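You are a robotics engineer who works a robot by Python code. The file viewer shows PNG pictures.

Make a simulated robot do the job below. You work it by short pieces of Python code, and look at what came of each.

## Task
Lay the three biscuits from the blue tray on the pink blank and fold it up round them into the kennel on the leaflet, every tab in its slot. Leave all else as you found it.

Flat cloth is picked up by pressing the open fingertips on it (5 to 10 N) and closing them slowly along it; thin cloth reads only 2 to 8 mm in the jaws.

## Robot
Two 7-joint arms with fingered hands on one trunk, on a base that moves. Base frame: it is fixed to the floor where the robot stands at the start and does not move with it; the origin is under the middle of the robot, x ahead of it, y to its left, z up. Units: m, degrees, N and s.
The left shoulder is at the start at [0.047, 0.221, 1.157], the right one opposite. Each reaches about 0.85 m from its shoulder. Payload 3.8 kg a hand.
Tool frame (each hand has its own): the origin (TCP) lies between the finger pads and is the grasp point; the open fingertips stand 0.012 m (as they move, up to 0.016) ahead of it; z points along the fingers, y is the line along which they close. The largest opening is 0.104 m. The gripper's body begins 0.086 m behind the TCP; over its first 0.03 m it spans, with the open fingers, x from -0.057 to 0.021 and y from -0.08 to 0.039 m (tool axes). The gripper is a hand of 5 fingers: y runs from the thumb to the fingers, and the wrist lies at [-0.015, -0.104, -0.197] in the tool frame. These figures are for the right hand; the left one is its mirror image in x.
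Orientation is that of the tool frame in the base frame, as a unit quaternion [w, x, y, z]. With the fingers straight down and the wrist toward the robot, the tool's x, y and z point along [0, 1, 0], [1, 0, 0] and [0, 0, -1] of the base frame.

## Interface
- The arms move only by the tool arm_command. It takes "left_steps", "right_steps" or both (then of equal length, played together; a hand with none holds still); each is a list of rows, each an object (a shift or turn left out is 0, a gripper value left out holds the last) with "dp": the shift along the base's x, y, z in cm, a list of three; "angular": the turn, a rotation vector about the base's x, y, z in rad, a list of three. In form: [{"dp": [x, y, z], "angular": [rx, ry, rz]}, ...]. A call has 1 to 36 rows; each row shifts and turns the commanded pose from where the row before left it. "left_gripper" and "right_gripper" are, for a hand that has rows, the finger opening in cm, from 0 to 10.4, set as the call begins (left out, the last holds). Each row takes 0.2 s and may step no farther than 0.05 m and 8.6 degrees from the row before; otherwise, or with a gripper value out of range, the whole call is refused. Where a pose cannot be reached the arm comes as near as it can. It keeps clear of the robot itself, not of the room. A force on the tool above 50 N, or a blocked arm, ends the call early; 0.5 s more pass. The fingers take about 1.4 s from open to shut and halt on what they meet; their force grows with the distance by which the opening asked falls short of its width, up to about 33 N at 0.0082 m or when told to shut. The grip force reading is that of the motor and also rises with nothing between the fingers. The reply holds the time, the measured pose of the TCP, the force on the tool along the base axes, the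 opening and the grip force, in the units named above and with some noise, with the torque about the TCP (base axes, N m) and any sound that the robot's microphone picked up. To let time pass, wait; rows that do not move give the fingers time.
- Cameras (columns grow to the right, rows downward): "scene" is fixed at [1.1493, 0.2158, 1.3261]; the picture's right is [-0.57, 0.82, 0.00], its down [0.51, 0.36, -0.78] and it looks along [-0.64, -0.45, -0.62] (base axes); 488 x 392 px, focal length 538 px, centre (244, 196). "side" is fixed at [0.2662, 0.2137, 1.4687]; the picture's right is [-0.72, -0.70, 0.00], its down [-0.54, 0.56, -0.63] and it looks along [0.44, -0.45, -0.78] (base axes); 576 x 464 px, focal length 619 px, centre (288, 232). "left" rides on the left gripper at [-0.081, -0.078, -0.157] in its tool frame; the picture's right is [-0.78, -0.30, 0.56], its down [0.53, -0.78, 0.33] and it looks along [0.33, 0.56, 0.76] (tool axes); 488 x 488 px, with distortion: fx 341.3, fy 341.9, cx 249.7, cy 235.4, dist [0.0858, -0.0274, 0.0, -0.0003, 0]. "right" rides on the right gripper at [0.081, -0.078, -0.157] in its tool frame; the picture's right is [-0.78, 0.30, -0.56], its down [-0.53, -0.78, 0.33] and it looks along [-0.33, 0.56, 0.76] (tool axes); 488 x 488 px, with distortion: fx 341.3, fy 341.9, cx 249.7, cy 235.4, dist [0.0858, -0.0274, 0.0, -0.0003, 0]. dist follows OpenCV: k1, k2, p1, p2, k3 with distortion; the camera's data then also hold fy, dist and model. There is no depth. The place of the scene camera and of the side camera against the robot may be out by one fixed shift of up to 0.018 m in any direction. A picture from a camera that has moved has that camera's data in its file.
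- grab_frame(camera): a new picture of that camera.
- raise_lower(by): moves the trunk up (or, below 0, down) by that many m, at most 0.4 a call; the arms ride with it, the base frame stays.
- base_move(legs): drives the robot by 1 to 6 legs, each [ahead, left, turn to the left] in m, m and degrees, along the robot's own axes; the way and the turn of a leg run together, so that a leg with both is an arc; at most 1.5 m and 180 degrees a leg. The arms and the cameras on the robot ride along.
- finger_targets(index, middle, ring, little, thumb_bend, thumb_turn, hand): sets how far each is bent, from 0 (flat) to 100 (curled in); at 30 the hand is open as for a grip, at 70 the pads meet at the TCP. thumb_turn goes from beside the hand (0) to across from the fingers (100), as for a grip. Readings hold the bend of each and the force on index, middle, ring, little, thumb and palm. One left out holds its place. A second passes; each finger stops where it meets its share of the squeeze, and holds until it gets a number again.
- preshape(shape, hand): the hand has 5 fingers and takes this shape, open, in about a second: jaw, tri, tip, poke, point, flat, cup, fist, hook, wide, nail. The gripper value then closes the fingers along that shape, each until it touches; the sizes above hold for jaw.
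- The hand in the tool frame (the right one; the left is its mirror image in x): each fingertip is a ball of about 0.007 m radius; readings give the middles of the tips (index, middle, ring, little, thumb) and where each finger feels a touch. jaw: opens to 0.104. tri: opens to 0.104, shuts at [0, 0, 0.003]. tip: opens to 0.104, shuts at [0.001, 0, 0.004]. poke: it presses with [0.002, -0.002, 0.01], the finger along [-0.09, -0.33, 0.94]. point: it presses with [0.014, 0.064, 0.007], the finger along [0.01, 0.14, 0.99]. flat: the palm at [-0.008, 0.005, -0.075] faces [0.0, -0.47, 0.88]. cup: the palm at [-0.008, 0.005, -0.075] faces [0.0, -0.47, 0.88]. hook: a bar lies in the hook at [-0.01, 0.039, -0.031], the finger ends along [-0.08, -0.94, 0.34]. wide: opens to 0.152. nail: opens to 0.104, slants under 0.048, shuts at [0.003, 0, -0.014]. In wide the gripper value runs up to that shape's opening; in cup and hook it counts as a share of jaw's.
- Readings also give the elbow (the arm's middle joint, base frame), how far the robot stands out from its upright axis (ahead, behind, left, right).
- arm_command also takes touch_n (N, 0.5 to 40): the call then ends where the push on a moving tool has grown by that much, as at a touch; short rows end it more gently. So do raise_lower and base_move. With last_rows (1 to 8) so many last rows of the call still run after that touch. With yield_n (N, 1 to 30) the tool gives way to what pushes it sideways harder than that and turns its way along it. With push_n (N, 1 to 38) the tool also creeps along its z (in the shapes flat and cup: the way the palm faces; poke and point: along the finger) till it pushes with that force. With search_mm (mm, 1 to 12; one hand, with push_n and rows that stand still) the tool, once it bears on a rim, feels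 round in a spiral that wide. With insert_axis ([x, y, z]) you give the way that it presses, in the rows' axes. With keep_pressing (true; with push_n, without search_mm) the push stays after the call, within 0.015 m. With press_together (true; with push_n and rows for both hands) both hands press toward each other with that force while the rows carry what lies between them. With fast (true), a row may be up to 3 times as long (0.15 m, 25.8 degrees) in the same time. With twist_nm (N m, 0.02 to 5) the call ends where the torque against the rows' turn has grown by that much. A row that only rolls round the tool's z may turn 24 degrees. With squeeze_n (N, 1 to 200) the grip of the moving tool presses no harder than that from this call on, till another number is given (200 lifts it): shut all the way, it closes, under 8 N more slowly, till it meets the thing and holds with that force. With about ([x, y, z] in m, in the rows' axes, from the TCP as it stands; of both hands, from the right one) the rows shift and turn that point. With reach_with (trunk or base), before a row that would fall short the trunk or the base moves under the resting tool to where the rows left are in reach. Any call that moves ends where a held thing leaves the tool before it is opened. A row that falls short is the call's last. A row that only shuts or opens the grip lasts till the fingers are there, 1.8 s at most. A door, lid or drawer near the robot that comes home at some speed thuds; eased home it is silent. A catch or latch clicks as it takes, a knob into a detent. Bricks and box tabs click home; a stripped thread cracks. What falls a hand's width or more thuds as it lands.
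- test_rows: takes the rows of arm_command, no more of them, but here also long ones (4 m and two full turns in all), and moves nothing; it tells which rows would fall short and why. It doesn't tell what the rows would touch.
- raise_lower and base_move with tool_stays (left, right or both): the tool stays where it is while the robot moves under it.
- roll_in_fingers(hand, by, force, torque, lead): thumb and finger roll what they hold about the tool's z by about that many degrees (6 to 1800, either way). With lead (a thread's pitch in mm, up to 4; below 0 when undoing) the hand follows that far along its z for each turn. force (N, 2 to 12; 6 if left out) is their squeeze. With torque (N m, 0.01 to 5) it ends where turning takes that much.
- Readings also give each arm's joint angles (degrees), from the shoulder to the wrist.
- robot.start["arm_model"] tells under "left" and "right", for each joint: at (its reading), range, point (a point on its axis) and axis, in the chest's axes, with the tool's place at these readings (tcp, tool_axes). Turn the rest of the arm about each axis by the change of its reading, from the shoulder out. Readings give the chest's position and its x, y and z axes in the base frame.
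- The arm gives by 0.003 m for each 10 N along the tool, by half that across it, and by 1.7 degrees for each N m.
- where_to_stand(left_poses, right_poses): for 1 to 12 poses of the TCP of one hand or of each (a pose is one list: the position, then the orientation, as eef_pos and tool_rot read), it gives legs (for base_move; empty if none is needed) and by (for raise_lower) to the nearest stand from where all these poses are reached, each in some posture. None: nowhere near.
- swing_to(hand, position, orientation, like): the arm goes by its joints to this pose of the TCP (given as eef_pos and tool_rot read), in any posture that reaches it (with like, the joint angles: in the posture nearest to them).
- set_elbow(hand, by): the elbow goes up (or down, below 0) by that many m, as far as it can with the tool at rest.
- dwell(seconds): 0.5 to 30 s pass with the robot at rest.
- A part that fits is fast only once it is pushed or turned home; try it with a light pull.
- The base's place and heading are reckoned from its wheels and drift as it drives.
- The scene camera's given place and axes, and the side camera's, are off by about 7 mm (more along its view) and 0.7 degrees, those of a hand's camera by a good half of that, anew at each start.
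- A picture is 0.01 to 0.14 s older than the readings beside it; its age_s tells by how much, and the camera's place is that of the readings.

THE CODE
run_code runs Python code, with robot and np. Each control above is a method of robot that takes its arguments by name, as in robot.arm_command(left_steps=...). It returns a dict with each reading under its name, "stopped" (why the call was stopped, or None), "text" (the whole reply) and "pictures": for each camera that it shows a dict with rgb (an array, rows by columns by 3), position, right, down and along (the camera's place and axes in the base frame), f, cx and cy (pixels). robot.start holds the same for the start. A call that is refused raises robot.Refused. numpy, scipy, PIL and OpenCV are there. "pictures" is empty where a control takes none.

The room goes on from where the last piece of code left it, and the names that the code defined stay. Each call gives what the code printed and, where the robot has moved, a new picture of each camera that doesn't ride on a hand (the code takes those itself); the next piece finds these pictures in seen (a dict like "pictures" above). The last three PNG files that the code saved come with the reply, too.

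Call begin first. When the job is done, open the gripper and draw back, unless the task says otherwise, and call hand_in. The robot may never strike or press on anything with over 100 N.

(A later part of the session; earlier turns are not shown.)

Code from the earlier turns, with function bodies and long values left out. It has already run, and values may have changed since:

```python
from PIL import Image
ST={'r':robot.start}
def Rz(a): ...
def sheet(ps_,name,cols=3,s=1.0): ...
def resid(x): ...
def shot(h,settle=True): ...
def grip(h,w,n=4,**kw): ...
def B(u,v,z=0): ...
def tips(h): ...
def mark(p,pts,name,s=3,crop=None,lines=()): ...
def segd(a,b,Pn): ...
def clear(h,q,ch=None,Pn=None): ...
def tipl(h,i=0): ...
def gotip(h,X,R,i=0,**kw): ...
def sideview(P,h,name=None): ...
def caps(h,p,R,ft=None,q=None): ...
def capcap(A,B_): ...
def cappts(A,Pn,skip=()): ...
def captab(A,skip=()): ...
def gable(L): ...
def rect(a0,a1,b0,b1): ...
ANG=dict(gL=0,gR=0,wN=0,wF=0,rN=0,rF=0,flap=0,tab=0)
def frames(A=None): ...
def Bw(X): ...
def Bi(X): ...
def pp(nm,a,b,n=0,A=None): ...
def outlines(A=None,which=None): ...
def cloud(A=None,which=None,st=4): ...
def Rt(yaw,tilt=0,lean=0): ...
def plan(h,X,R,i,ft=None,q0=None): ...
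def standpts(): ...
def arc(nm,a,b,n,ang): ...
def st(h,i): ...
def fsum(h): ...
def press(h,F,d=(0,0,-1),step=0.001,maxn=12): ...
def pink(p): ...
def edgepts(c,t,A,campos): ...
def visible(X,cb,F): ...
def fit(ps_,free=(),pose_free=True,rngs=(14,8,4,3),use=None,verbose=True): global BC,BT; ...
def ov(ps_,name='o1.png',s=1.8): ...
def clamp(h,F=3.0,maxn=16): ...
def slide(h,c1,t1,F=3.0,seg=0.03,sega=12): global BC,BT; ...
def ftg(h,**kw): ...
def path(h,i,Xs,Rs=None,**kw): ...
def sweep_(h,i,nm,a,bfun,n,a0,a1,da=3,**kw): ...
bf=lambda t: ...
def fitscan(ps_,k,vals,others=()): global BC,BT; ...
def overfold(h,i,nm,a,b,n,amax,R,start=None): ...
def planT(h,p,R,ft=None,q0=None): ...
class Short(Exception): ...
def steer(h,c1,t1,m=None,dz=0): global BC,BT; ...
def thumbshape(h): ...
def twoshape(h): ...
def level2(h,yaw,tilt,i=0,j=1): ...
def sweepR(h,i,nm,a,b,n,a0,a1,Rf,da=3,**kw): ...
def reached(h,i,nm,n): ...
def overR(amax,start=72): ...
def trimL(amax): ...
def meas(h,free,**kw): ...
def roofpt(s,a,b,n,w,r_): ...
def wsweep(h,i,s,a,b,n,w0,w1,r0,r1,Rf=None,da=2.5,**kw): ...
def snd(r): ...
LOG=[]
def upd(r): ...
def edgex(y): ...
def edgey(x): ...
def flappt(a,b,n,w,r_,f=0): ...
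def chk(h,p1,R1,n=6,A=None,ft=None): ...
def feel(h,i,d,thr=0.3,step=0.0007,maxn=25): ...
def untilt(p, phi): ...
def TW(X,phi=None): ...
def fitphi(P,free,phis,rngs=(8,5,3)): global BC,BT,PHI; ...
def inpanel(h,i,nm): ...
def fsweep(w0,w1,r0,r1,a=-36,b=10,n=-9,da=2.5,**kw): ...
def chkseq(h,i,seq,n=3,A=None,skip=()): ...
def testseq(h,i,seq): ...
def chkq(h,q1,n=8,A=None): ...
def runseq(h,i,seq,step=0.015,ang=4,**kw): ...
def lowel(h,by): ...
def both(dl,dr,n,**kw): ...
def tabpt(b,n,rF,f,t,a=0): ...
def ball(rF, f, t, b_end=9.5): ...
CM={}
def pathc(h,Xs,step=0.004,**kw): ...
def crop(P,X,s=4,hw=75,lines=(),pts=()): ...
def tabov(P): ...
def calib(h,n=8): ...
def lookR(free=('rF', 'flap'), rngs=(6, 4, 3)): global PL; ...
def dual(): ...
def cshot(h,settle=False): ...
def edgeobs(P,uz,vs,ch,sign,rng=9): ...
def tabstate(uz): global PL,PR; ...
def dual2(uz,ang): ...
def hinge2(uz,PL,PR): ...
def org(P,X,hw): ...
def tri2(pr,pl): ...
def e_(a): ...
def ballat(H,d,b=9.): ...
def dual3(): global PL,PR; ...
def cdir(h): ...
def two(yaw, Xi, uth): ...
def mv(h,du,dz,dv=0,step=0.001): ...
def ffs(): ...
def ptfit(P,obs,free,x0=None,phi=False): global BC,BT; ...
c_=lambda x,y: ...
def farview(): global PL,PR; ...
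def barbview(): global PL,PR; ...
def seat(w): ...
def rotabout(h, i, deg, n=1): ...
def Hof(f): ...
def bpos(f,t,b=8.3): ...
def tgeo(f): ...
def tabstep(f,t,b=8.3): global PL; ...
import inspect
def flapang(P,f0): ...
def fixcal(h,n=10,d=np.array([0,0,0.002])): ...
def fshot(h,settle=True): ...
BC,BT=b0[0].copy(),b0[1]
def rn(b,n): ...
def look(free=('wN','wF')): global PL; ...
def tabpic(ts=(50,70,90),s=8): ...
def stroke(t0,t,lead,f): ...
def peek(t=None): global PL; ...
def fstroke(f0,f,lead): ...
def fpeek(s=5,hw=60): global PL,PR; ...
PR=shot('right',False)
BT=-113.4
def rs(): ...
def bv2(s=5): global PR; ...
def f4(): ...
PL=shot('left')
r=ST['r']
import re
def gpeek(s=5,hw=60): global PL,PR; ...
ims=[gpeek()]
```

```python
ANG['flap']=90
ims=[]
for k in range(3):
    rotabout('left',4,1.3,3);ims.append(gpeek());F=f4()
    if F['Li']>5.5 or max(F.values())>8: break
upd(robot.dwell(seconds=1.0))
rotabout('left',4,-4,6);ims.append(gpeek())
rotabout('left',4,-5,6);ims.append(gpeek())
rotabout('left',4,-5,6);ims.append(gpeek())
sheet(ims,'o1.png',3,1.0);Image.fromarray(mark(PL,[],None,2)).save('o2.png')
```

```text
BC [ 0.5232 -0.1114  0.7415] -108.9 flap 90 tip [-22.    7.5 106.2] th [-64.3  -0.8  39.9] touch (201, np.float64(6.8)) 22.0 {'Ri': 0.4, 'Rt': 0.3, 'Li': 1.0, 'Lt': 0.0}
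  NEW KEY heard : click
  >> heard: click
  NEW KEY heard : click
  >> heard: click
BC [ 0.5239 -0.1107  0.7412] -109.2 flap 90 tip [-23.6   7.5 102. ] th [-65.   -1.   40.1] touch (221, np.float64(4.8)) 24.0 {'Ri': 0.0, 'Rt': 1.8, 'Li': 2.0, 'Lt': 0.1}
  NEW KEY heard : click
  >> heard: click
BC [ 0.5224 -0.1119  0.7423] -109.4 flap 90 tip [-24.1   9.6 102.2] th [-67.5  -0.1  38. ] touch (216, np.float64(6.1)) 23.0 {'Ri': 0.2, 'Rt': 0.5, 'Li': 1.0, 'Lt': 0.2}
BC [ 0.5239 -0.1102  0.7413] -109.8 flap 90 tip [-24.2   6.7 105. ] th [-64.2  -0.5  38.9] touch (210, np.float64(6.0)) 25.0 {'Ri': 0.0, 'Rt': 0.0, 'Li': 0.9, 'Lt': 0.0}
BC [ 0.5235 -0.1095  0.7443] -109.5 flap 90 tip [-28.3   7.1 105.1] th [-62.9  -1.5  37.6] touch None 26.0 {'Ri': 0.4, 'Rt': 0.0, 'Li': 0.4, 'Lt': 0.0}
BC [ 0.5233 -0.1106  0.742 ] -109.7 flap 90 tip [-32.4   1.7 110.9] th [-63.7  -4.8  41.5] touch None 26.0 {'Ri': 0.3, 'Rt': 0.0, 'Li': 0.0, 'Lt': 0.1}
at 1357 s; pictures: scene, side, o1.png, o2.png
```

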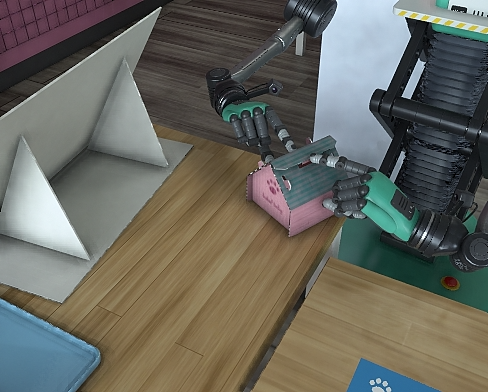

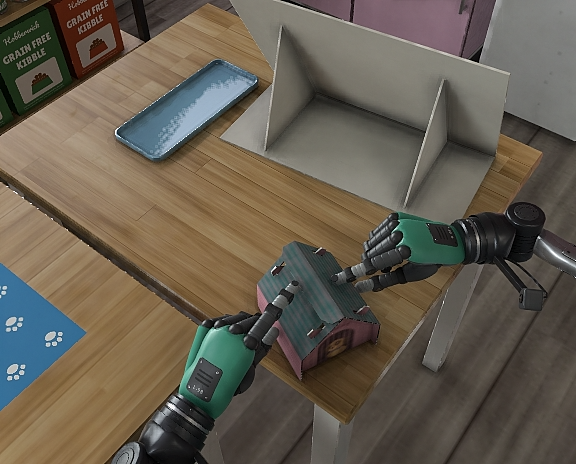

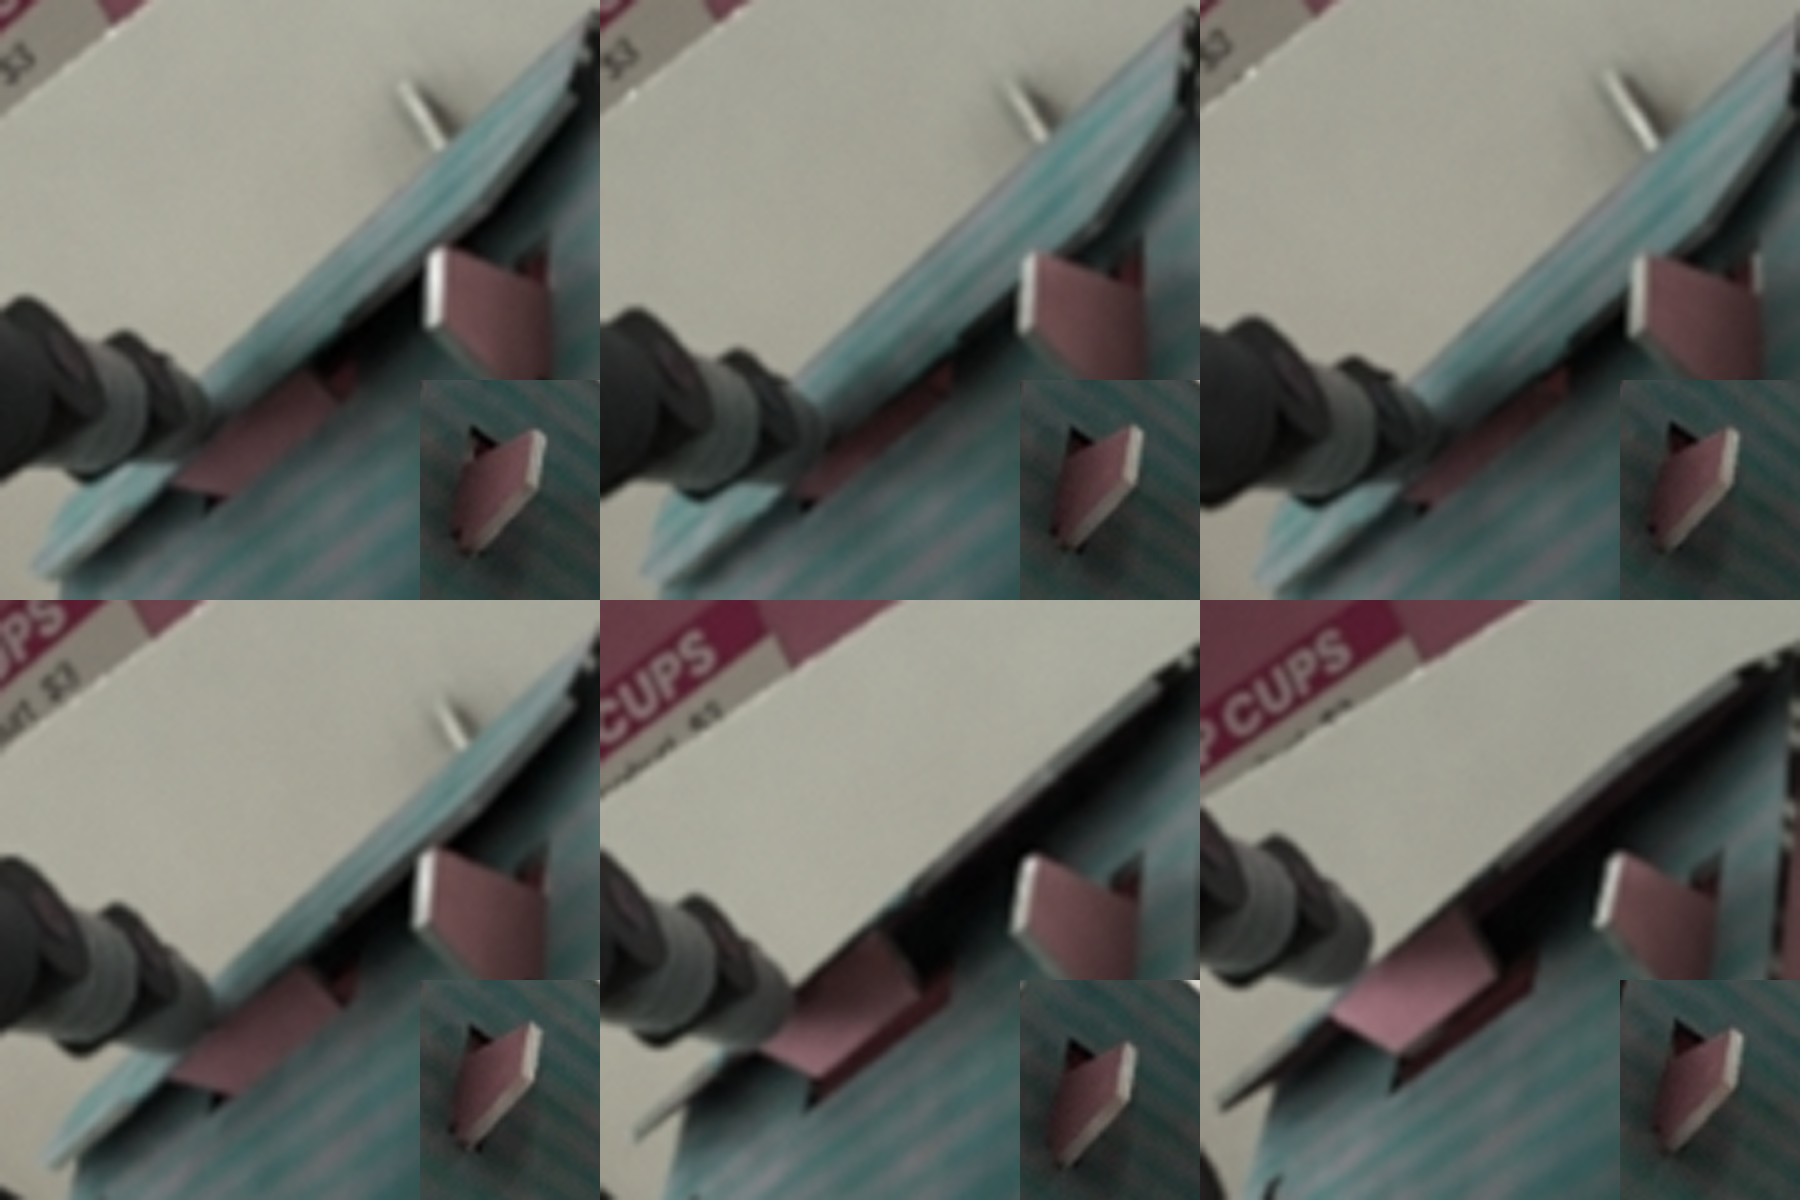

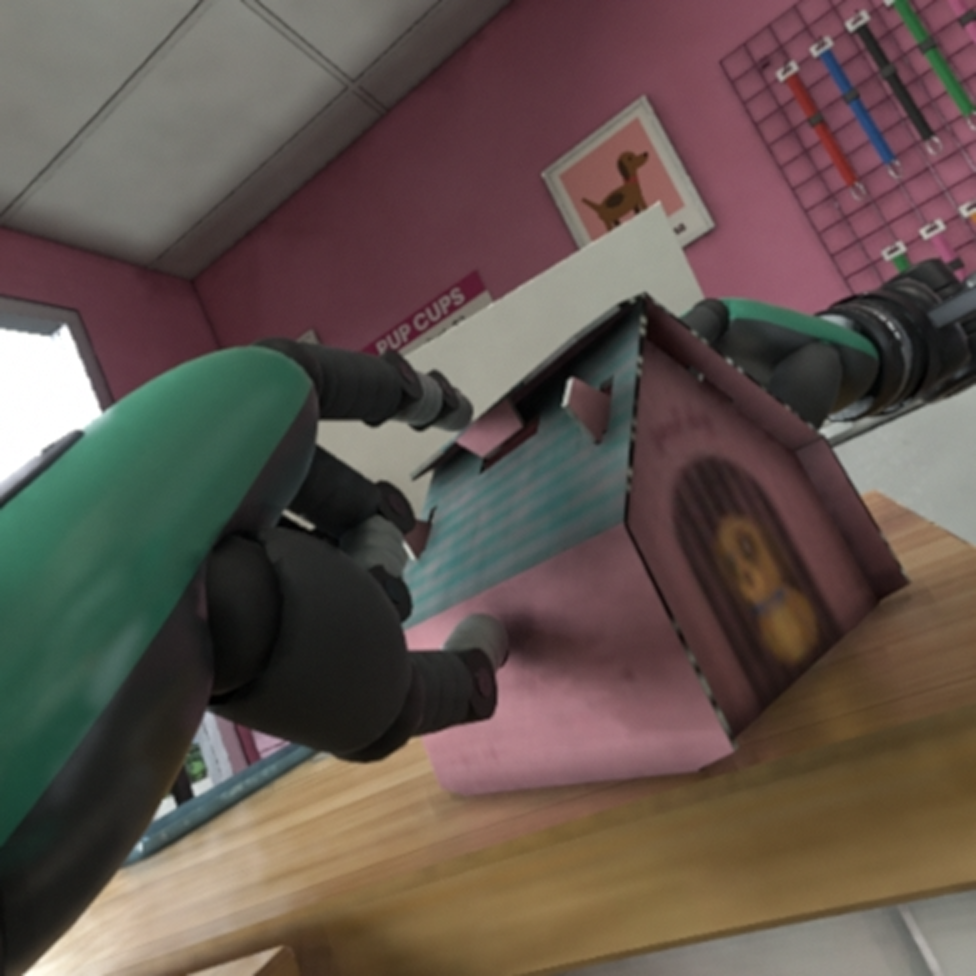

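```python
ts=[float(re.search(r'time: ([\d.]+)',t).group(1)) for t in LOG if 'time:' in t];print(ts[0],ts[-1])
for t in LOG:
    m=re.search(r'right_finger forces: \[([\d.]+)',t)
    if (m and float(m.group(1))>8) or 'heard' in t: print(re.search(r'time: ([\d.]+)',t).group(1),m.group(1),'heard' in t,re.search(r'left_mean force: (.*)',t).group(1) if 'left_mean force' in t else re.search(r'left_force: (.*)',t).group(1),re.search(r'left_eef_pos: (.*)',t).group(1),re.search(r'chest position: (.*)',t).group(1))
for t in LOG[-16:]:
    print([re.search(k+r': (.*)',t).group(1) for k in('time','left_eef_pos','left_tool_rot','left_joint angles','chest position')],'heard' in t)
CM['left']=tips('left')[0]
mv('left',-12,3,step=0.003);mv('left',-40,15,step=0.006)
runseq('left',0,[(B(-80,0,140),Rt(31,-45))],step=0.01,ang=3)
upd(robot.preshape(shape='point',hand='left'));upd(robot.dwell(seconds=1.0));print(ST['r']['left_bend'],Bi(tips('left')[0]),f4())
runseq('left',0,[(B(-50,0,125),Rt(31,-45))],step=0.01,ang=3)
ANG.update(flap=60,wN=90,wF=90,rF=44.5,rN=43)
PL=shot('left');pink(PL);fitz([PL],['wN','wF'],rngs=(6,4,3,3));ov([PL],'o2.png',2);Image.fromarray(tabpic((80,95,110))).save('o1.png')
```

```text
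694.5 1356.9
694.5 11.4 False [-0.2, -0.6, 0.9] [0.5619, -0.1103, 0.8469] [-0.015, -0.023, 1.1655]
695.0 11.5 False [0.19, -0.06, -0.02] [0.562, -0.11, 0.8467] [-0.0149, -0.023, 1.1655]
695.5 11.5 False [0.13, -0.42, 0.08] [0.562, -0.1101, 0.8466] [-0.0149, -0.023, 1.1655]
697.2 11.5 False [0.6, 0.4, -0.2] [0.5505, -0.0757, 0.8845] [-0.0149, -0.0229, 1.1655]
699.2 11.1 False [-0.04, -0.12, -0.04] [0.5488, -0.0751, 0.8854] [-0.0149, -0.0229, 1.1655]
699.7 11.3 False [-0.03, -0.04, 0.12] [0.5489, -0.0751, 0.8854] [-0.0149, -0.0229, 1.1655]
700.2 12.4 False [0.45, -0.1, 0.3] [0.5488, -0.0752, 0.8855] [-0.0151, -0.0229, 1.1655]
701.6 11.2 False [0.0, -0.4, 0.3] [0.5515, -0.0055, 0.9242] [-0.0148, -0.0227, 1.165]
877.4 8.1 False [0.9, 3.1, 2.5] [0.5231, -0.0446, 0.7953] [-0.0132, -0.0237, 1.1619]
877.9 8.5 False [1.59, 2.25, 1.12] [0.5217, -0.0451, 0.7958] [-0.0132, -0.0234, 1.1619]
1133.9 8.5 False [2.3, 3.8, 0.7] [0.529, -0.0561, 0.782] [-0.0137, -0.0228, 1.1629]
1134.4 8.4 False [2.24, 3.66, 1.66] [0.5291, -0.0559, 0.7819] [-0.0136, -0.0228, 1.1629]
1134.9 8.2 False [0.4, 3.8, 1.9] [0.529, -0.0556, 0.7817] [-0.0136, -0.0228, 1.1629]
1135.3 9.0 False [2.1, 4.9, 1.4] [0.5298, -0.054, 0.7806] [-0.0137, -0.0228, 1.1629]
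1135.9 9.1 False [2.9, 4.5, 1.1] [0.5301, -0.0541, 0.7806] [-0.0136, -0.0229, 1.1629]
1136.6 9.7 False [2.8, 6.0, 3.4] [0.5301, -0.0536, 0.7811] [-0.0138, -0.0228, 1.1629]
1137.3 10.1 False [2.4, 6.6, 1.8] [0.5293, -0.0551, 0.7821] [-0.0138, -0.0228, 1.1629]
1138.0 10.4 False [2.6, 6.2, 3.5] [0.5293, -0.0549, 0.7821] [-0.0139, -0.0228, 1.1629]
1138.7 11.0 False [2.9, 7.0, 2.8] [0.5287, -0.0556, 0.782] [-0.0139, -0.0228, 1.1629]
1139.2 11.2 False [3.6, 6.9, 2.8] [0.5288, -0.0556, 0.7821] [-0.0139, -0.0228, 1.1629]
1139.7 10.7 False [3.35, 7.3, 3.34] [0.5289, -0.0555, 0.7821] [-0.0137, -0.0227, 1.1629]
1140.3 10.0 False [3.6, 7.5, 3.0] [0.5289, -0.0555, 0.7818] [-0.0137, -0.0228, 1.1629]
1343.8 1.2 True [0.82, 2.22, 2.65] [0.5392, -0.0563, 0.7869] [-0.0144, -0.0227, 1.1642]
1346.6 0.3 True [-0.7, -0.1, 1.6] [0.5401, -0.0558, 0.7882] [-0.0145, -0.0229, 1.1642]
1347.1 0.0 True [0.68, 1.16, 0.94] [0.5405, -0.0553, 0.7879] [-0.0143, -0.0229, 1.1642]
1348.7 0.0 True [0.7, 0.2, 0.9] [0.5405, -0.0554, 0.7884] [-0.0143, -0.0229, 1.1642]
['1342.2', '[0.5397, -0.056, 0.787]', '[0.474, 0.878, 0.062, 0.024]', '[48.5, 8.9, -39.5, 33.5, 135.6, -71.4, -114.1]', '[-0.0144, -0.0228, 1.1642]'] False
['1343.8', '[0.5392, -0.0563, 0.7869]', '[0.474, 0.878, 0.062, 0.024]', '[48.5, 8.9, -39.5, 33.5, 135.6, -71.5, -114.2]', '[-0.0144, -0.0227, 1.1642]'] True
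['1344.3', '[0.5394, -0.0563, 0.7871]', '[0.474, 0.878, 0.062, 0.024]', '[48.5, 8.9, -39.5, 33.5, 135.6, -71.5, -114.2]', '[-0.0145, -0.0229, 1.1642]'] False
['1345.2', '[0.5392, -0.0561, 0.7869]', '[0.474, 0.878, 0.061, 0.025]', '[48.3, 9.0, -39.4, 33.9, 135.5, -71.3, -114.1]', '[-0.0141, -0.0229, 1.1641]'] False
['1345.8', '[0.5394, -0.0562, 0.7875]', '[0.474, 0.878, 0.063, 0.027]', '[48.4, 9.1, -39.4, 34.0, 135.5, -71.3, -114.0]', '[-0.0143, -0.0229, 1.1642]'] False
['1346.6', '[0.5401, -0.0558, 0.7882]', '[0.475, 0.877, 0.063, 0.027]', '[48.4, 9.1, -39.4, 34.1, 135.5, -71.3, -114.0]', '[-0.0145, -0.0229, 1.1642]'] True
['1347.1', '[0.5405, -0.0553, 0.7879]', '[0.475, 0.877, 0.062, 0.025]', '[48.4, 9.1, -39.4, 34.0, 135.5, -71.3, -114.0]', '[-0.0143, -0.0229, 1.1642]'] True
['1348.7', '[0.5405, -0.0554, 0.7884]', '[0.468, 0.881, 0.06, 0.028]', '[48.0, 9.8, -39.8, 36.0, 134.8, -70.1, -113.2]', '[-0.0143, -0.0229, 1.1642]'] True
['1349.2', '[0.5408, -0.0544, 0.7872]', '[0.467, 0.882, 0.061, 0.029]', '[48.0, 9.8, -39.8, 36.0, 134.7, -70.1, -113.2]', '[-0.0143, -0.0229, 1.1642]'] False
['1350.8', '[0.541, -0.0546, 0.7877]', '[0.467, 0.882, 0.061, 0.029]', '[48.0, 9.8, -39.8, 36.0, 134.8, -70.1, -113.2]', '[-0.0143, -0.0229, 1.1642]'] False
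['1352.4', '[0.5405, -0.0556, 0.7877]', '[0.493, 0.867, 0.065, 0.018]', '[49.5, 7.0, -37.9, 28.8, 136.7, -74.5, -115.8]', '[-0.0142, -0.0229, 1.1642]'] False
['1352.9', '[0.5404, -0.0559, 0.788]', '[0.493, 0.867, 0.065, 0.018]', '[49.6, 7.0, -37.9, 28.9, 136.6, -74.5, -115.7]', '[-0.0143, -0.0229, 1.1642]'] False
['1354.3', '[0.5384, -0.0559, 0.79]', '[0.52, 0.851, 0.073, 0.007]', '[58.0, -0.7, -34.6, 5.4, 137.4, -84.8, -122.9]', '[-0.0141, -0.0239, 1.1644]'] False
['1354.8', '[0.5384, -0.0555, 0.7902]', '[0.519, 0.851, 0.074, 0.007]', '[58.8, -1.1, -34.6, 3.8, 137.4, -85.3, -123.2]', '[-0.0142, -0.0238, 1.1644]'] False
['1356.4', '[0.5345, -0.0541, 0.7922]', '[0.543, 0.836, 0.078, -0.004]', '[54.5, 1.1, -33.0, 11.6, 138.1, -84.5, -120.2]', '[-0.0144, -0.0235, 1.1638]'] False
['1356.9', '[0.5344, -0.0542, 0.7921]', '[0.543, 0.836, 0.078, -0.004]', '[54.5, 1.1, -33.0, 11.6, 138.1, -84.5, -120.1]', '[-0.0144, -0.0235, 1.1638]'] False
  NEW KEY left hand out of reach, approached as far as the arm can : row 2 (row 2: the arm is stretched; short by 0.006 m and 0.0 degrees)
Traceback (most recent call last):
  File "code150", line 1, in mv
    def mv(h,du,dz,dv=0,step=0.001): return pathc(h,[CM[h]+Rz(BT)@np.array([du,dv,dz])/1000],step=step)
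                                            ~~~~~^^^^^^^^^^^^^^^^^^^^^^^^^^^^^^^^^^^^^^^^^^^^^^^^^^^^^^
  File "code135", line 13, in pathc
    r=upd(robot.arm_command(**{h+'_steps':rows[:36]},**kw));rows=rows[36:]
  File "code100", line 10, in upd
    return _upd0(r)
  File "code78", line 6, in upd
    if 'out of reach' in k: raise Short(k+': '+str(r[k]))
                            ^^^^^^^^^^^^^^^^^^^^^^^^^^^^^
Short: left hand out of reach, approached as far as the arm can: row 2 (row 2: the arm is stretched; short by 0.006 m and 0.0 degrees)
at 1359 s; pictures: scene, side
```

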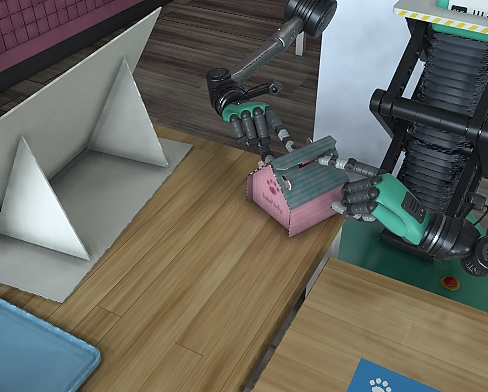

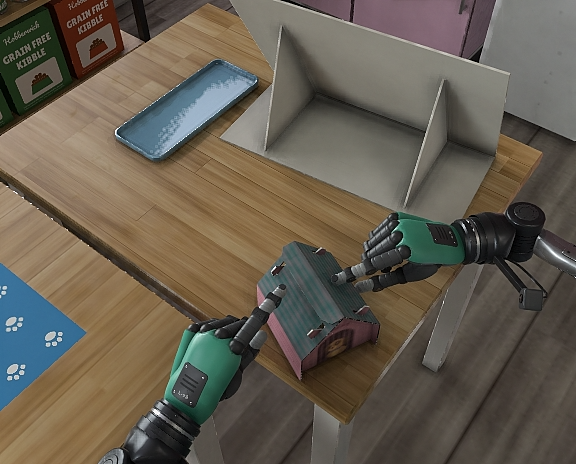

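```python
print(Bi(tips('left')[0]),Bi(tips('left')[4]),f4())
seq=[(B(-52,-3,130),Rt(31,-60)),(B(-70,-3,145),Rt(32,-50)),(B(-85,0,150),Rt(32,-45))]
chkseq('left',0,seq,n=2);testseq('left',0,seq)
runseq('left',0,seq,step=0.008,ang=2.5)
upd(robot.preshape(shape='point',hand='left'));upd(robot.dwell(seconds=1.0));print(ST['r']['left_bend'],Bi(tips('left')[0]),f4())
runseq('left',0,[(B(-50,0,125),Rt(31,-45))],step=0.01,ang=3)
ANG.update(flap=60,wN=90,wF=90,rF=44.5,rN=43)
PL=shot('left');pink(PL);fitz([PL],['wN','wF'],rngs=(6,4,3,3));ov([PL],'o2.png',2);Image.fromarray(tabpic((80,95,110))).save('o1.png')
```

```text
[-48.5411   0.9841 117.8706] [-79.757   -5.4334  48.5129] {'Ri': 0.4, 'Rt': 0.0, 'Li': 0.1, 'Lt': 0.1}
0.5 e 0.0 box (0.024, 'thumb') stand (0.311, 'index') other (0.064, 'index', 'index') tab (0.017, 'wrist') [  45.   12.  -36.   38.  139.  -74. -113.]
1.0 e 0.0 box (0.031, 'thumb') stand (0.315, 'index') other (0.068, 'index', 'index') tab (0.036, 'wrist') [  42.   16.  -36.   49.  137.  -67. -111.]
0.5 e 0.0 box (0.047, 'thumb') stand (0.325, 'index') other (0.079, 'index', 'index') tab (0.06, 'thumbp') [  41.   21.  -38.   58.  135.  -62. -104.]
1.0 e 0.0 box (0.062, 'index') stand (0.335, 'index') other (0.091, 'index', 'index') tab (0.074, 'thumbp') [ 42.  26. -40.  64. 131. -58. -97.]
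0.5 e 0.0 box (0.069, 'index') stand (0.342, 'index') other (0.099, 'index', 'index') tab (0.08, 'thumbp') [ 43.  28. -41.  65. 130. -57. -94.]
1.0 e 0.0 box (0.077, 'index') stand (0.348, 'index') other (0.106, 'index', 'index') tab (0.086, 'thumbp') [ 45.  29. -42.  66. 128. -57. -91.]
5 every row is in reach
left fingertips at the last pose, as now bent (base frame): [[0.551, -0.03, 0.893], [0.549, 0.063, 0.88], [0.563, 0.071, 0.882], [0.574, 0.078, 0.885], [0.554, 0.026, 0.839]]
left [-84.6   1.8 149. ] [43.7, 27.8, -39.1, 66.2, 125.8, -57.8, -90.8] [0.2069, 0.3158, 0.9606]
[29.0, 100.0, 100.0, 100.0, 99.0, 87.0] [-83.0305  -3.0236 146.7156] {'Ri': 0.3, 'Rt': 0.0, 'Li': 0.1, 'Lt': 0.0}
left [-49.    0.4 127.5] [43.2, 23.7, -40.4, 64.0, 123.8, -56.4, -92.3] [0.2071, 0.295, 0.951]
fit [ 0.5228 -0.1113  0.7418] -109.66 {'wN': (90.6, 36, 36), 'wF': (89.8, 8, 8)} inl 69 / 85
at 1366 s; pictures: scene, side, o2.png, o1.png
```

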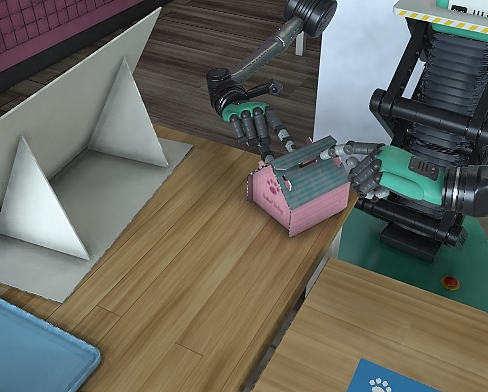

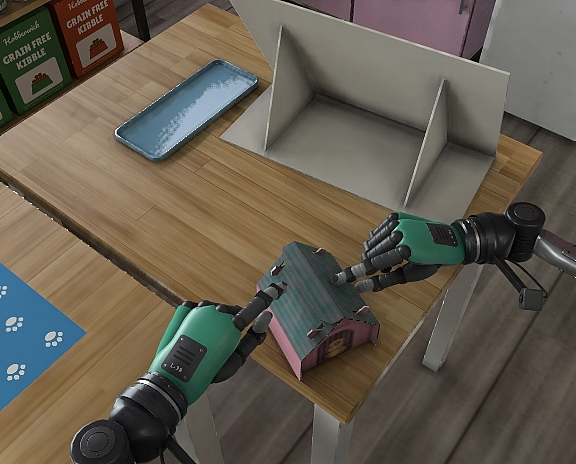

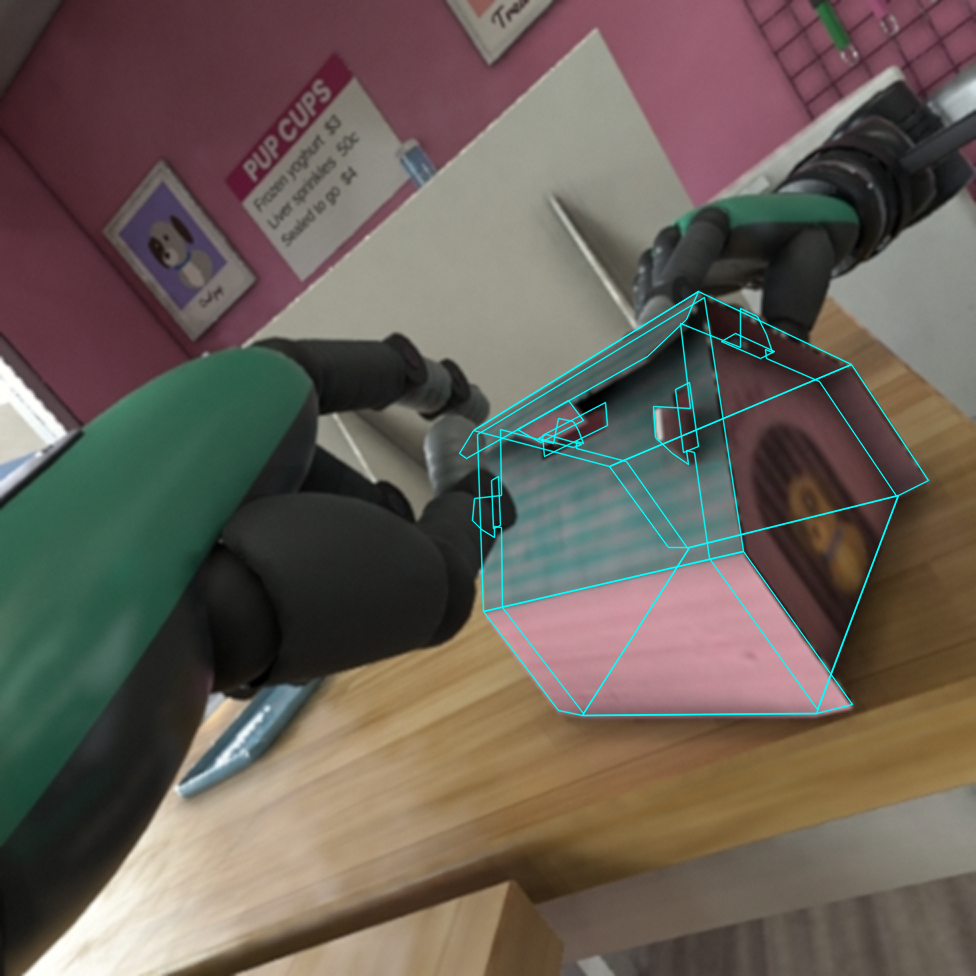

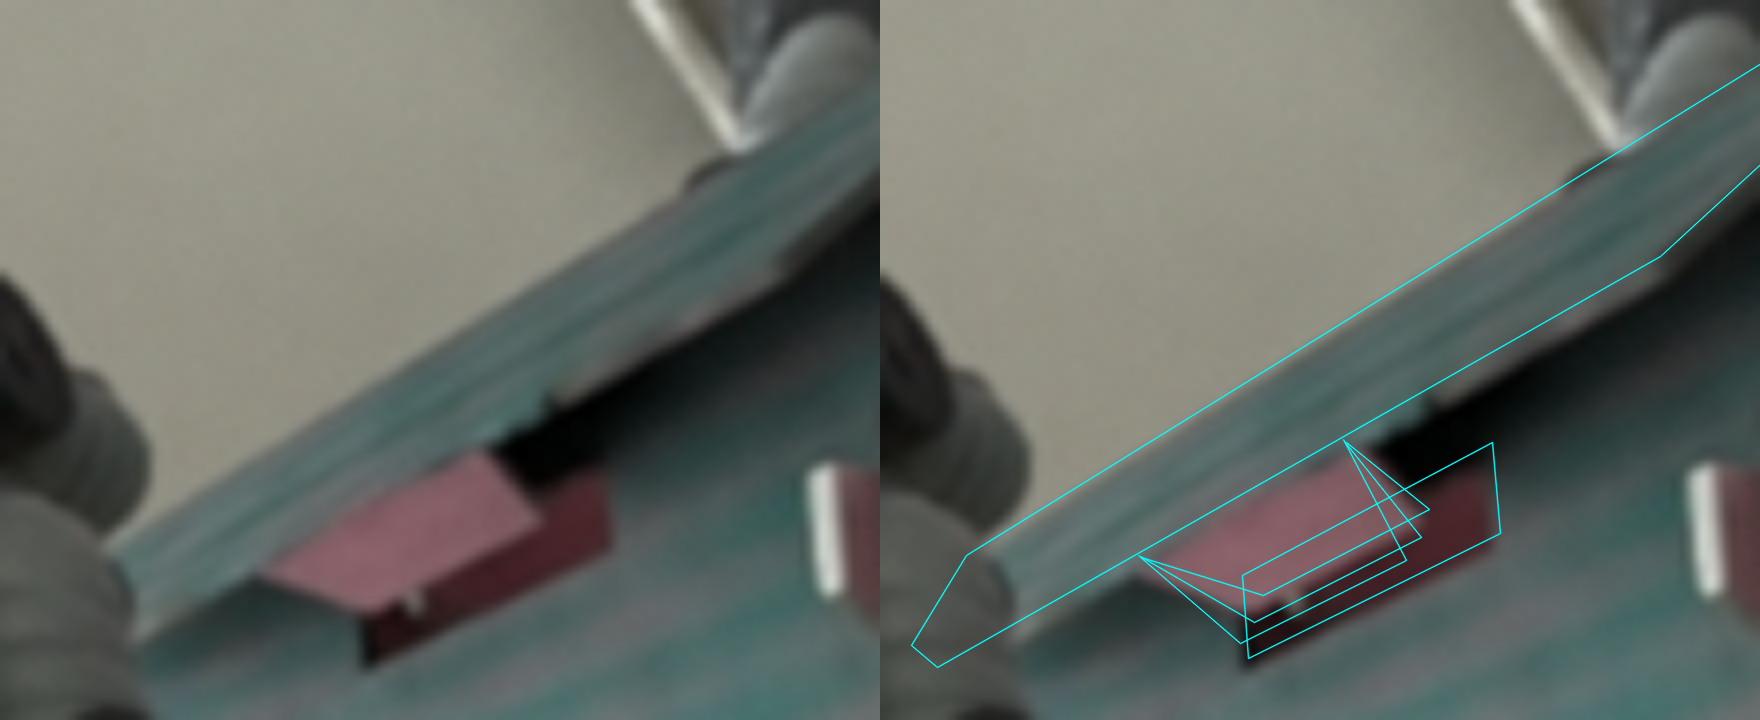

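```python
CM['left']=tips('left')[0];ANG['tab']=98
def hpeek(s=5,hw=45):
    global PL
    PL=shot('left');pink(PL);fitz([PL],[],rngs=(4,3),verbose=False)
    X=Bi(tips('left')[0]);mf=Rz(BT).T@np.array(ST['r']['left_mean force'])
    print('BC',BC.round(4),round(BT,1),'tip',X.round(1),'F',mf.round(1),f4())
    bv=bv2(3)[50:220,65:205]
    im=crop(PL,B(-15,-22,100),s,hw).copy();im[-bv.shape[0]:,-bv.shape[1]:]=bv;return im
pathc('left',[B(-33,0,124),B(-26.5,0,118)],step=0.003)
ims=[hpeek()]
for k in range(11):
    mv('left',1.25,-1.55,step=0.0007);ims.append(hpeek());F=f4()
    if F['Li']>6 or max(F.values())>9: break
sheet(ims,'o1.png',4,1.0)
```

```text
BC [ 0.524  -0.111   0.7414] -109.7 tip [-27.2  -0.7 117.6] F [0.1 0.  0.2] {'Ri': 0.3, 'Rt': 0.0, 'Li': 0.1, 'Lt': 0.1}
BC [ 0.5241 -0.1113  0.7416] -109.7 tip [-25.   -2.9 115.2] F [ 0.3  0.1 -0.2] {'Ri': 0.1, 'Rt': 0.0, 'Li': 0.1, 'Lt': 0.0}
BC [ 0.5238 -0.111   0.7415] -109.8 tip [-22.1  -2.9 114.5] F [-0.5 -0.3  0.3] {'Ri': 0.4, 'Rt': 0.0, 'Li': 0.6, 'Lt': 0.0}
BC [ 0.524  -0.1109  0.742 ] -109.6 tip [-23.6  -2.9 112.1] F [0.2 0.  0.2] {'Ri': 0.3, 'Rt': 0.1, 'Li': 0.4, 'Lt': 0.0}
BC [ 0.5231 -0.1117  0.7416] -109.7 tip [-21.6  -1.8 110.8] F [-0.5  0.1  0.3] {'Ri': 0.3, 'Rt': 0.1, 'Li': 0.5, 'Lt': 0.1}
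BC [ 0.5231 -0.1107  0.7404] -109.7 tip [-19.8  -2.7 110.5] F [-0.4 -0.2  1. ] {'Ri': 0.4, 'Rt': 0.0, 'Li': 1.1, 'Lt': 0.0}
BC [ 0.5239 -0.1114  0.7414] -109.7 tip [-18.9  -2.9 108. ] F [-0.9  0.2  0.6] {'Ri': 0.6, 'Rt': 0.0, 'Li': 1.1, 'Lt': 0.0}
BC [ 0.5226 -0.1108  0.7416] -109.9 tip [-17.9  -1.2 106.8] F [-1.6  0.5  1.2] {'Ri': 0.6, 'Rt': 0.2, 'Li': 1.6, 'Lt': 0.0}
  NEW KEY heard : click
  >> heard: click
BC [ 0.5225 -0.1119  0.7407] -109.9 tip [-18.   -0.2 105.7] F [-2.2 -0.5  1.6] {'Ri': 0.5, 'Rt': 1.3, 'Li': 2.0, 'Lt': 0.0}
  NEW KEY heard : click
  >> heard: click
STOP stopped in row 3 (right hand): the held thing left the tool; the commanded pose is now the measured one
BC [ 0.5234 -0.1099  0.7412] -109.1 tip [-17.2  -0.1 105.3] F [-1.5  0.3  1.4] {'Ri': 0.4, 'Rt': 0.0, 'Li': 1.6, 'Lt': 0.0}
BC [ 0.5242 -0.1116  0.7399] -109.3 tip [-16.1  -1.1 106.4] F [-2.1 -0.5  2.1] {'Ri': 1.1, 'Rt': 0.0, 'Li': 2.7, 'Lt': 0.0}
BC [ 0.5239 -0.1134  0.7419] -109.6 tip [-17.   -2.2 102.6] F [-2.8  0.4  3.1] {'Ri': 1.2, 'Rt': 0.3, 'Li': 4.3, 'Lt': 0.1}
at 1385 s; pictures: scene, side, o1.png
```

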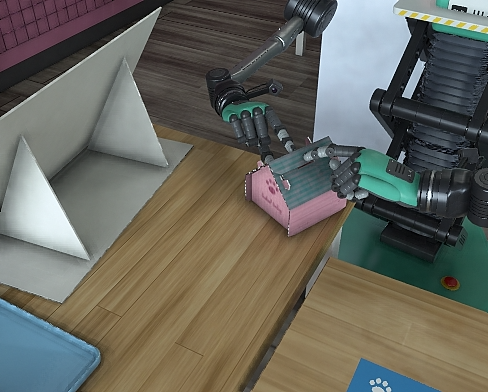

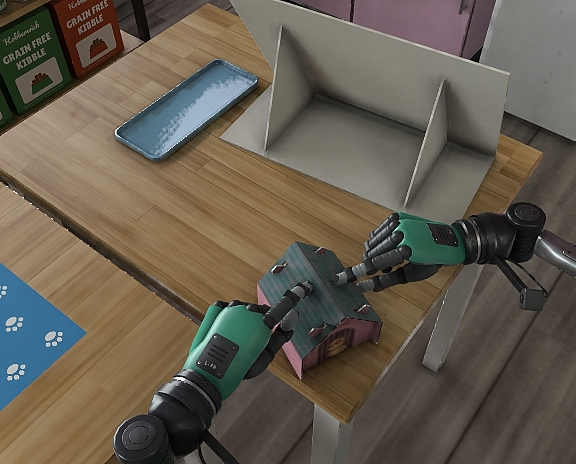

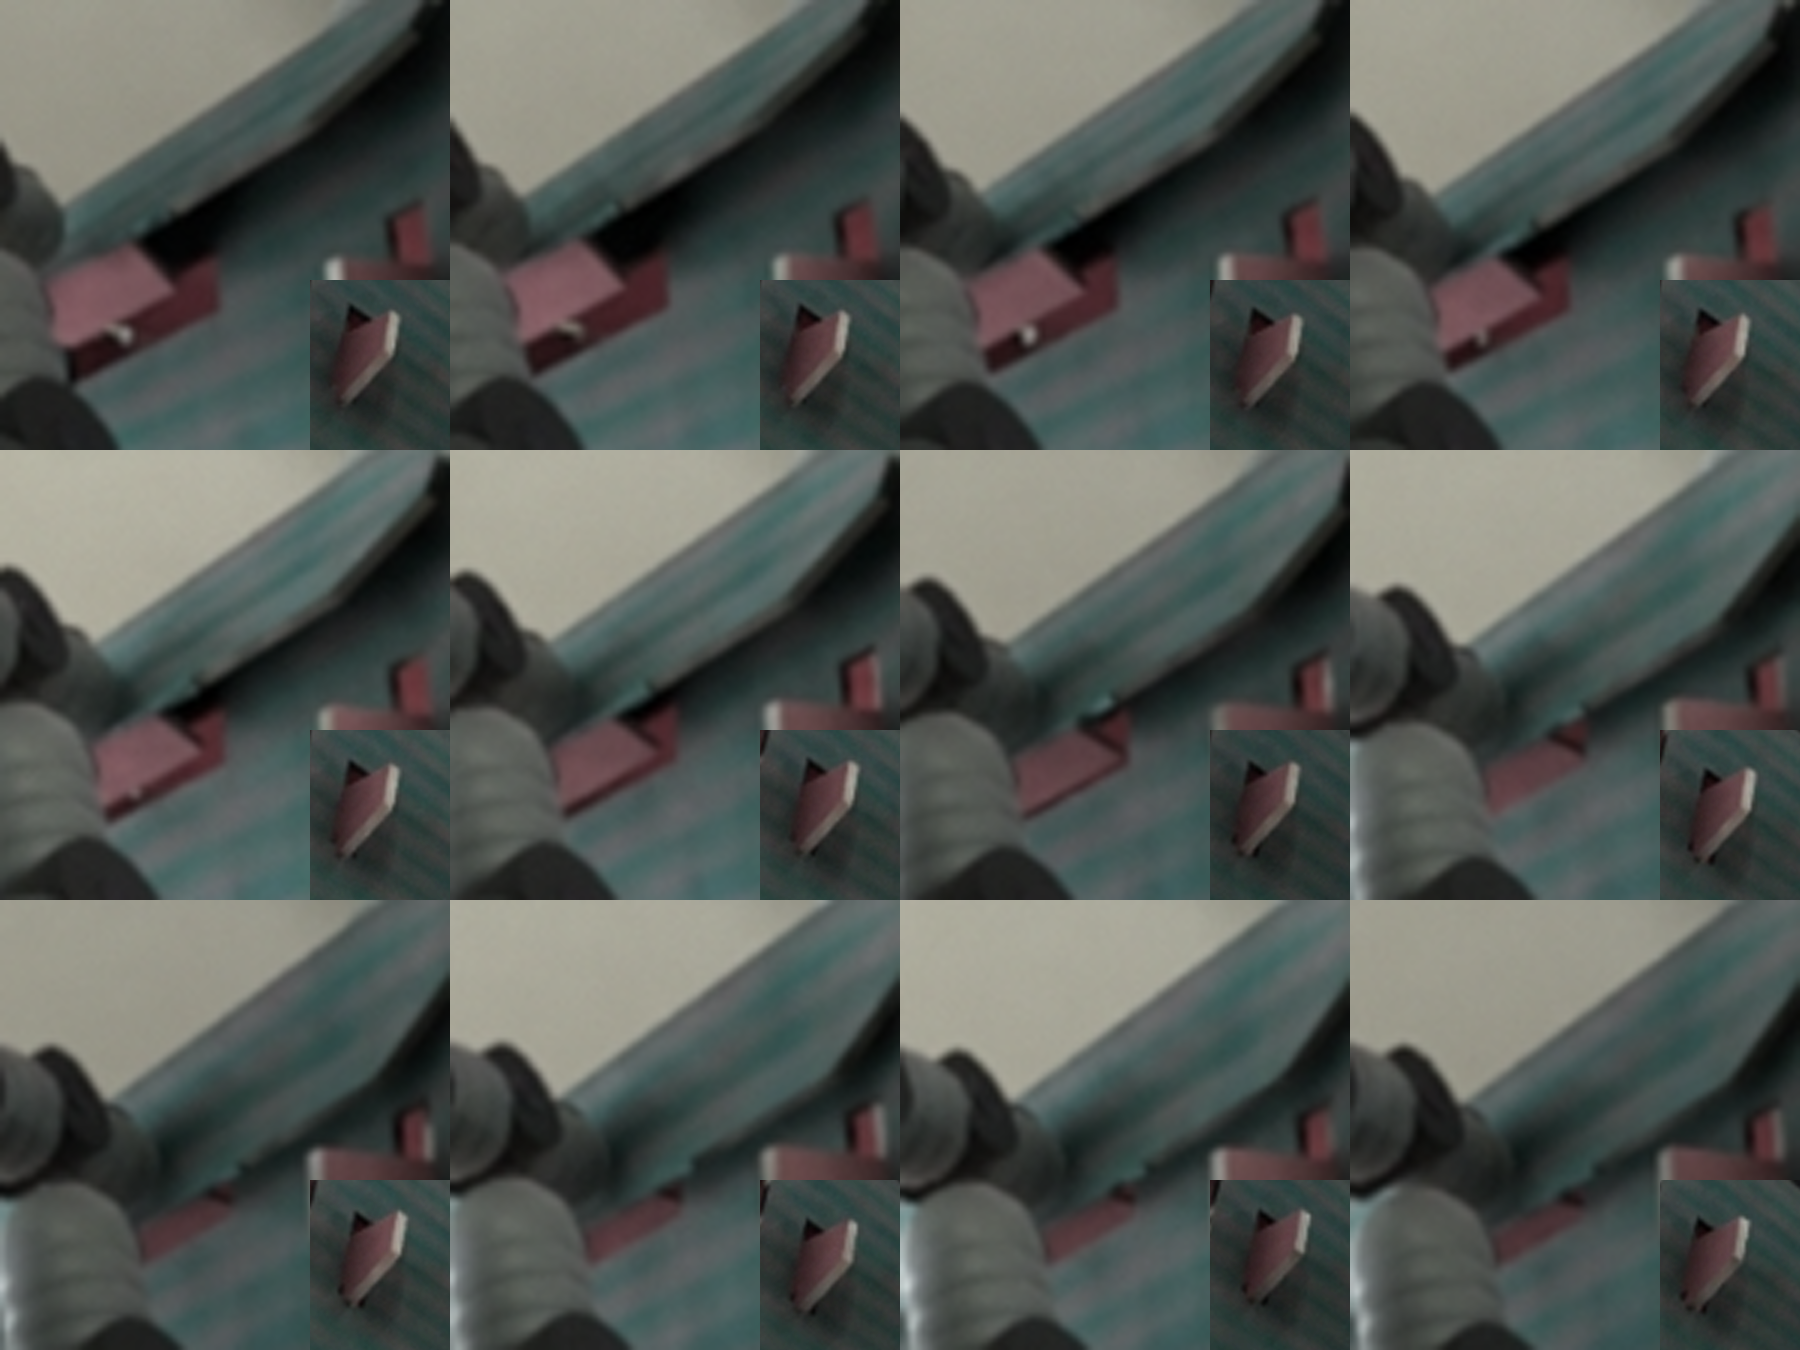

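```python
CM['right']=tips('right')[0];ims=[]
for k in range(3):
    mv('right',-1.2,0.4,step=0.0006);ims.append(hpeek());F=f4()
    if F['Rt']>2.5 or F['Li']>7: break
while f4()['Li']<6.5 and len(ims)<5:
    mv('left',0.8,-0.8,step=0.0006);ims.append(hpeek())
upd(robot.dwell(seconds=3));print('release')
for k in range(7):
    mv('left',-1.1,1.2,step=0.0006);ims.append(hpeek())
sheet(ims,'o1.png',4,1.0)
```

```text
BC [ 0.5241 -0.1133  0.742 ] -109.5 tip [-17.8  -3.2 102.6] F [-3.7  0.4  3.1] {'Ri': 0.1, 'Rt': 3.1, 'Li': 4.7, 'Lt': 0.0}
BC [ 0.5241 -0.1118  0.7396] -107.5 tip [-17.1  -0.3 105.6] F [-5.5  0.2  3.6] {'Ri': 0.3, 'Rt': 4.6, 'Li': 5.7, 'Lt': 0.0}
BC [ 0.5231 -0.1123  0.7418] -109.0 tip [-16.   -1.2 103. ] F [-4.  -0.4  4.3] {'Ri': 0.3, 'Rt': 3.7, 'Li': 5.7, 'Lt': 0.0}
BC [ 0.5263 -0.1131  0.7415] -108.6 tip [-17.2  -2.9 104. ] F [-6.1  0.1  5.1] {'Ri': 0.0, 'Rt': 2.8, 'Li': 6.8, 'Lt': 0.0}
release
BC [ 0.5254 -0.1131  0.7423] -108.4 tip [-17.9  -2.6 103. ] F [-4.7  0.5  4.1] {'Ri': 0.1, 'Rt': 4.0, 'Li': 5.8, 'Lt': 0.0}
BC [ 0.5243 -0.1119  0.741 ] -108.1 tip [-17.5  -1.8 104.6] F [-3.1 -0.5  3.5] {'Ri': 0.1, 'Rt': 4.4, 'Li': 5.4, 'Lt': 0.0}
BC [ 0.5224 -0.1095  0.7418] -107.4 tip [-16.4   0.  105.5] F [-3.9 -0.2  3.1] {'Ri': 0.0, 'Rt': 4.7, 'Li': 5.8, 'Lt': 0.0}
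BC [ 0.5236 -0.1109  0.7421] -105.1 tip [-17.9  -2.5 107.6] F [-3.  -0.1  2.9] {'Ri': 0.1, 'Rt': 1.8, 'Li': 3.0, 'Lt': 0.0}
STOP stopped in row 2 (right hand): the held thing left the tool; the commanded pose is now the measured one
BC [ 0.5232 -0.1102  0.7424] -107.6 tip [-16.2  -1.8 106. ] F [-1.9 -0.4  1.5] {'Ri': 0.0, 'Rt': 0.4, 'Li': 1.2, 'Lt': 0.1}
BC [ 0.5239 -0.1087  0.7403] -107.8 tip [-15.4  -1.6 108.8] F [-0.7 -0.2  0.6] {'Ri': 0.0, 'Rt': 1.3, 'Li': 1.7, 'Lt': 0.1}
BC [ 0.524  -0.1108  0.7419] -108.1 tip [-19.3  -2.1 107.2] F [-0.3 -0.1  0. ] {'Ri': 0.0, 'Rt': 0.1, 'Li': 0.3, 'Lt': 0.1}
at 1406 s; pictures: scene, side, o1.png
```

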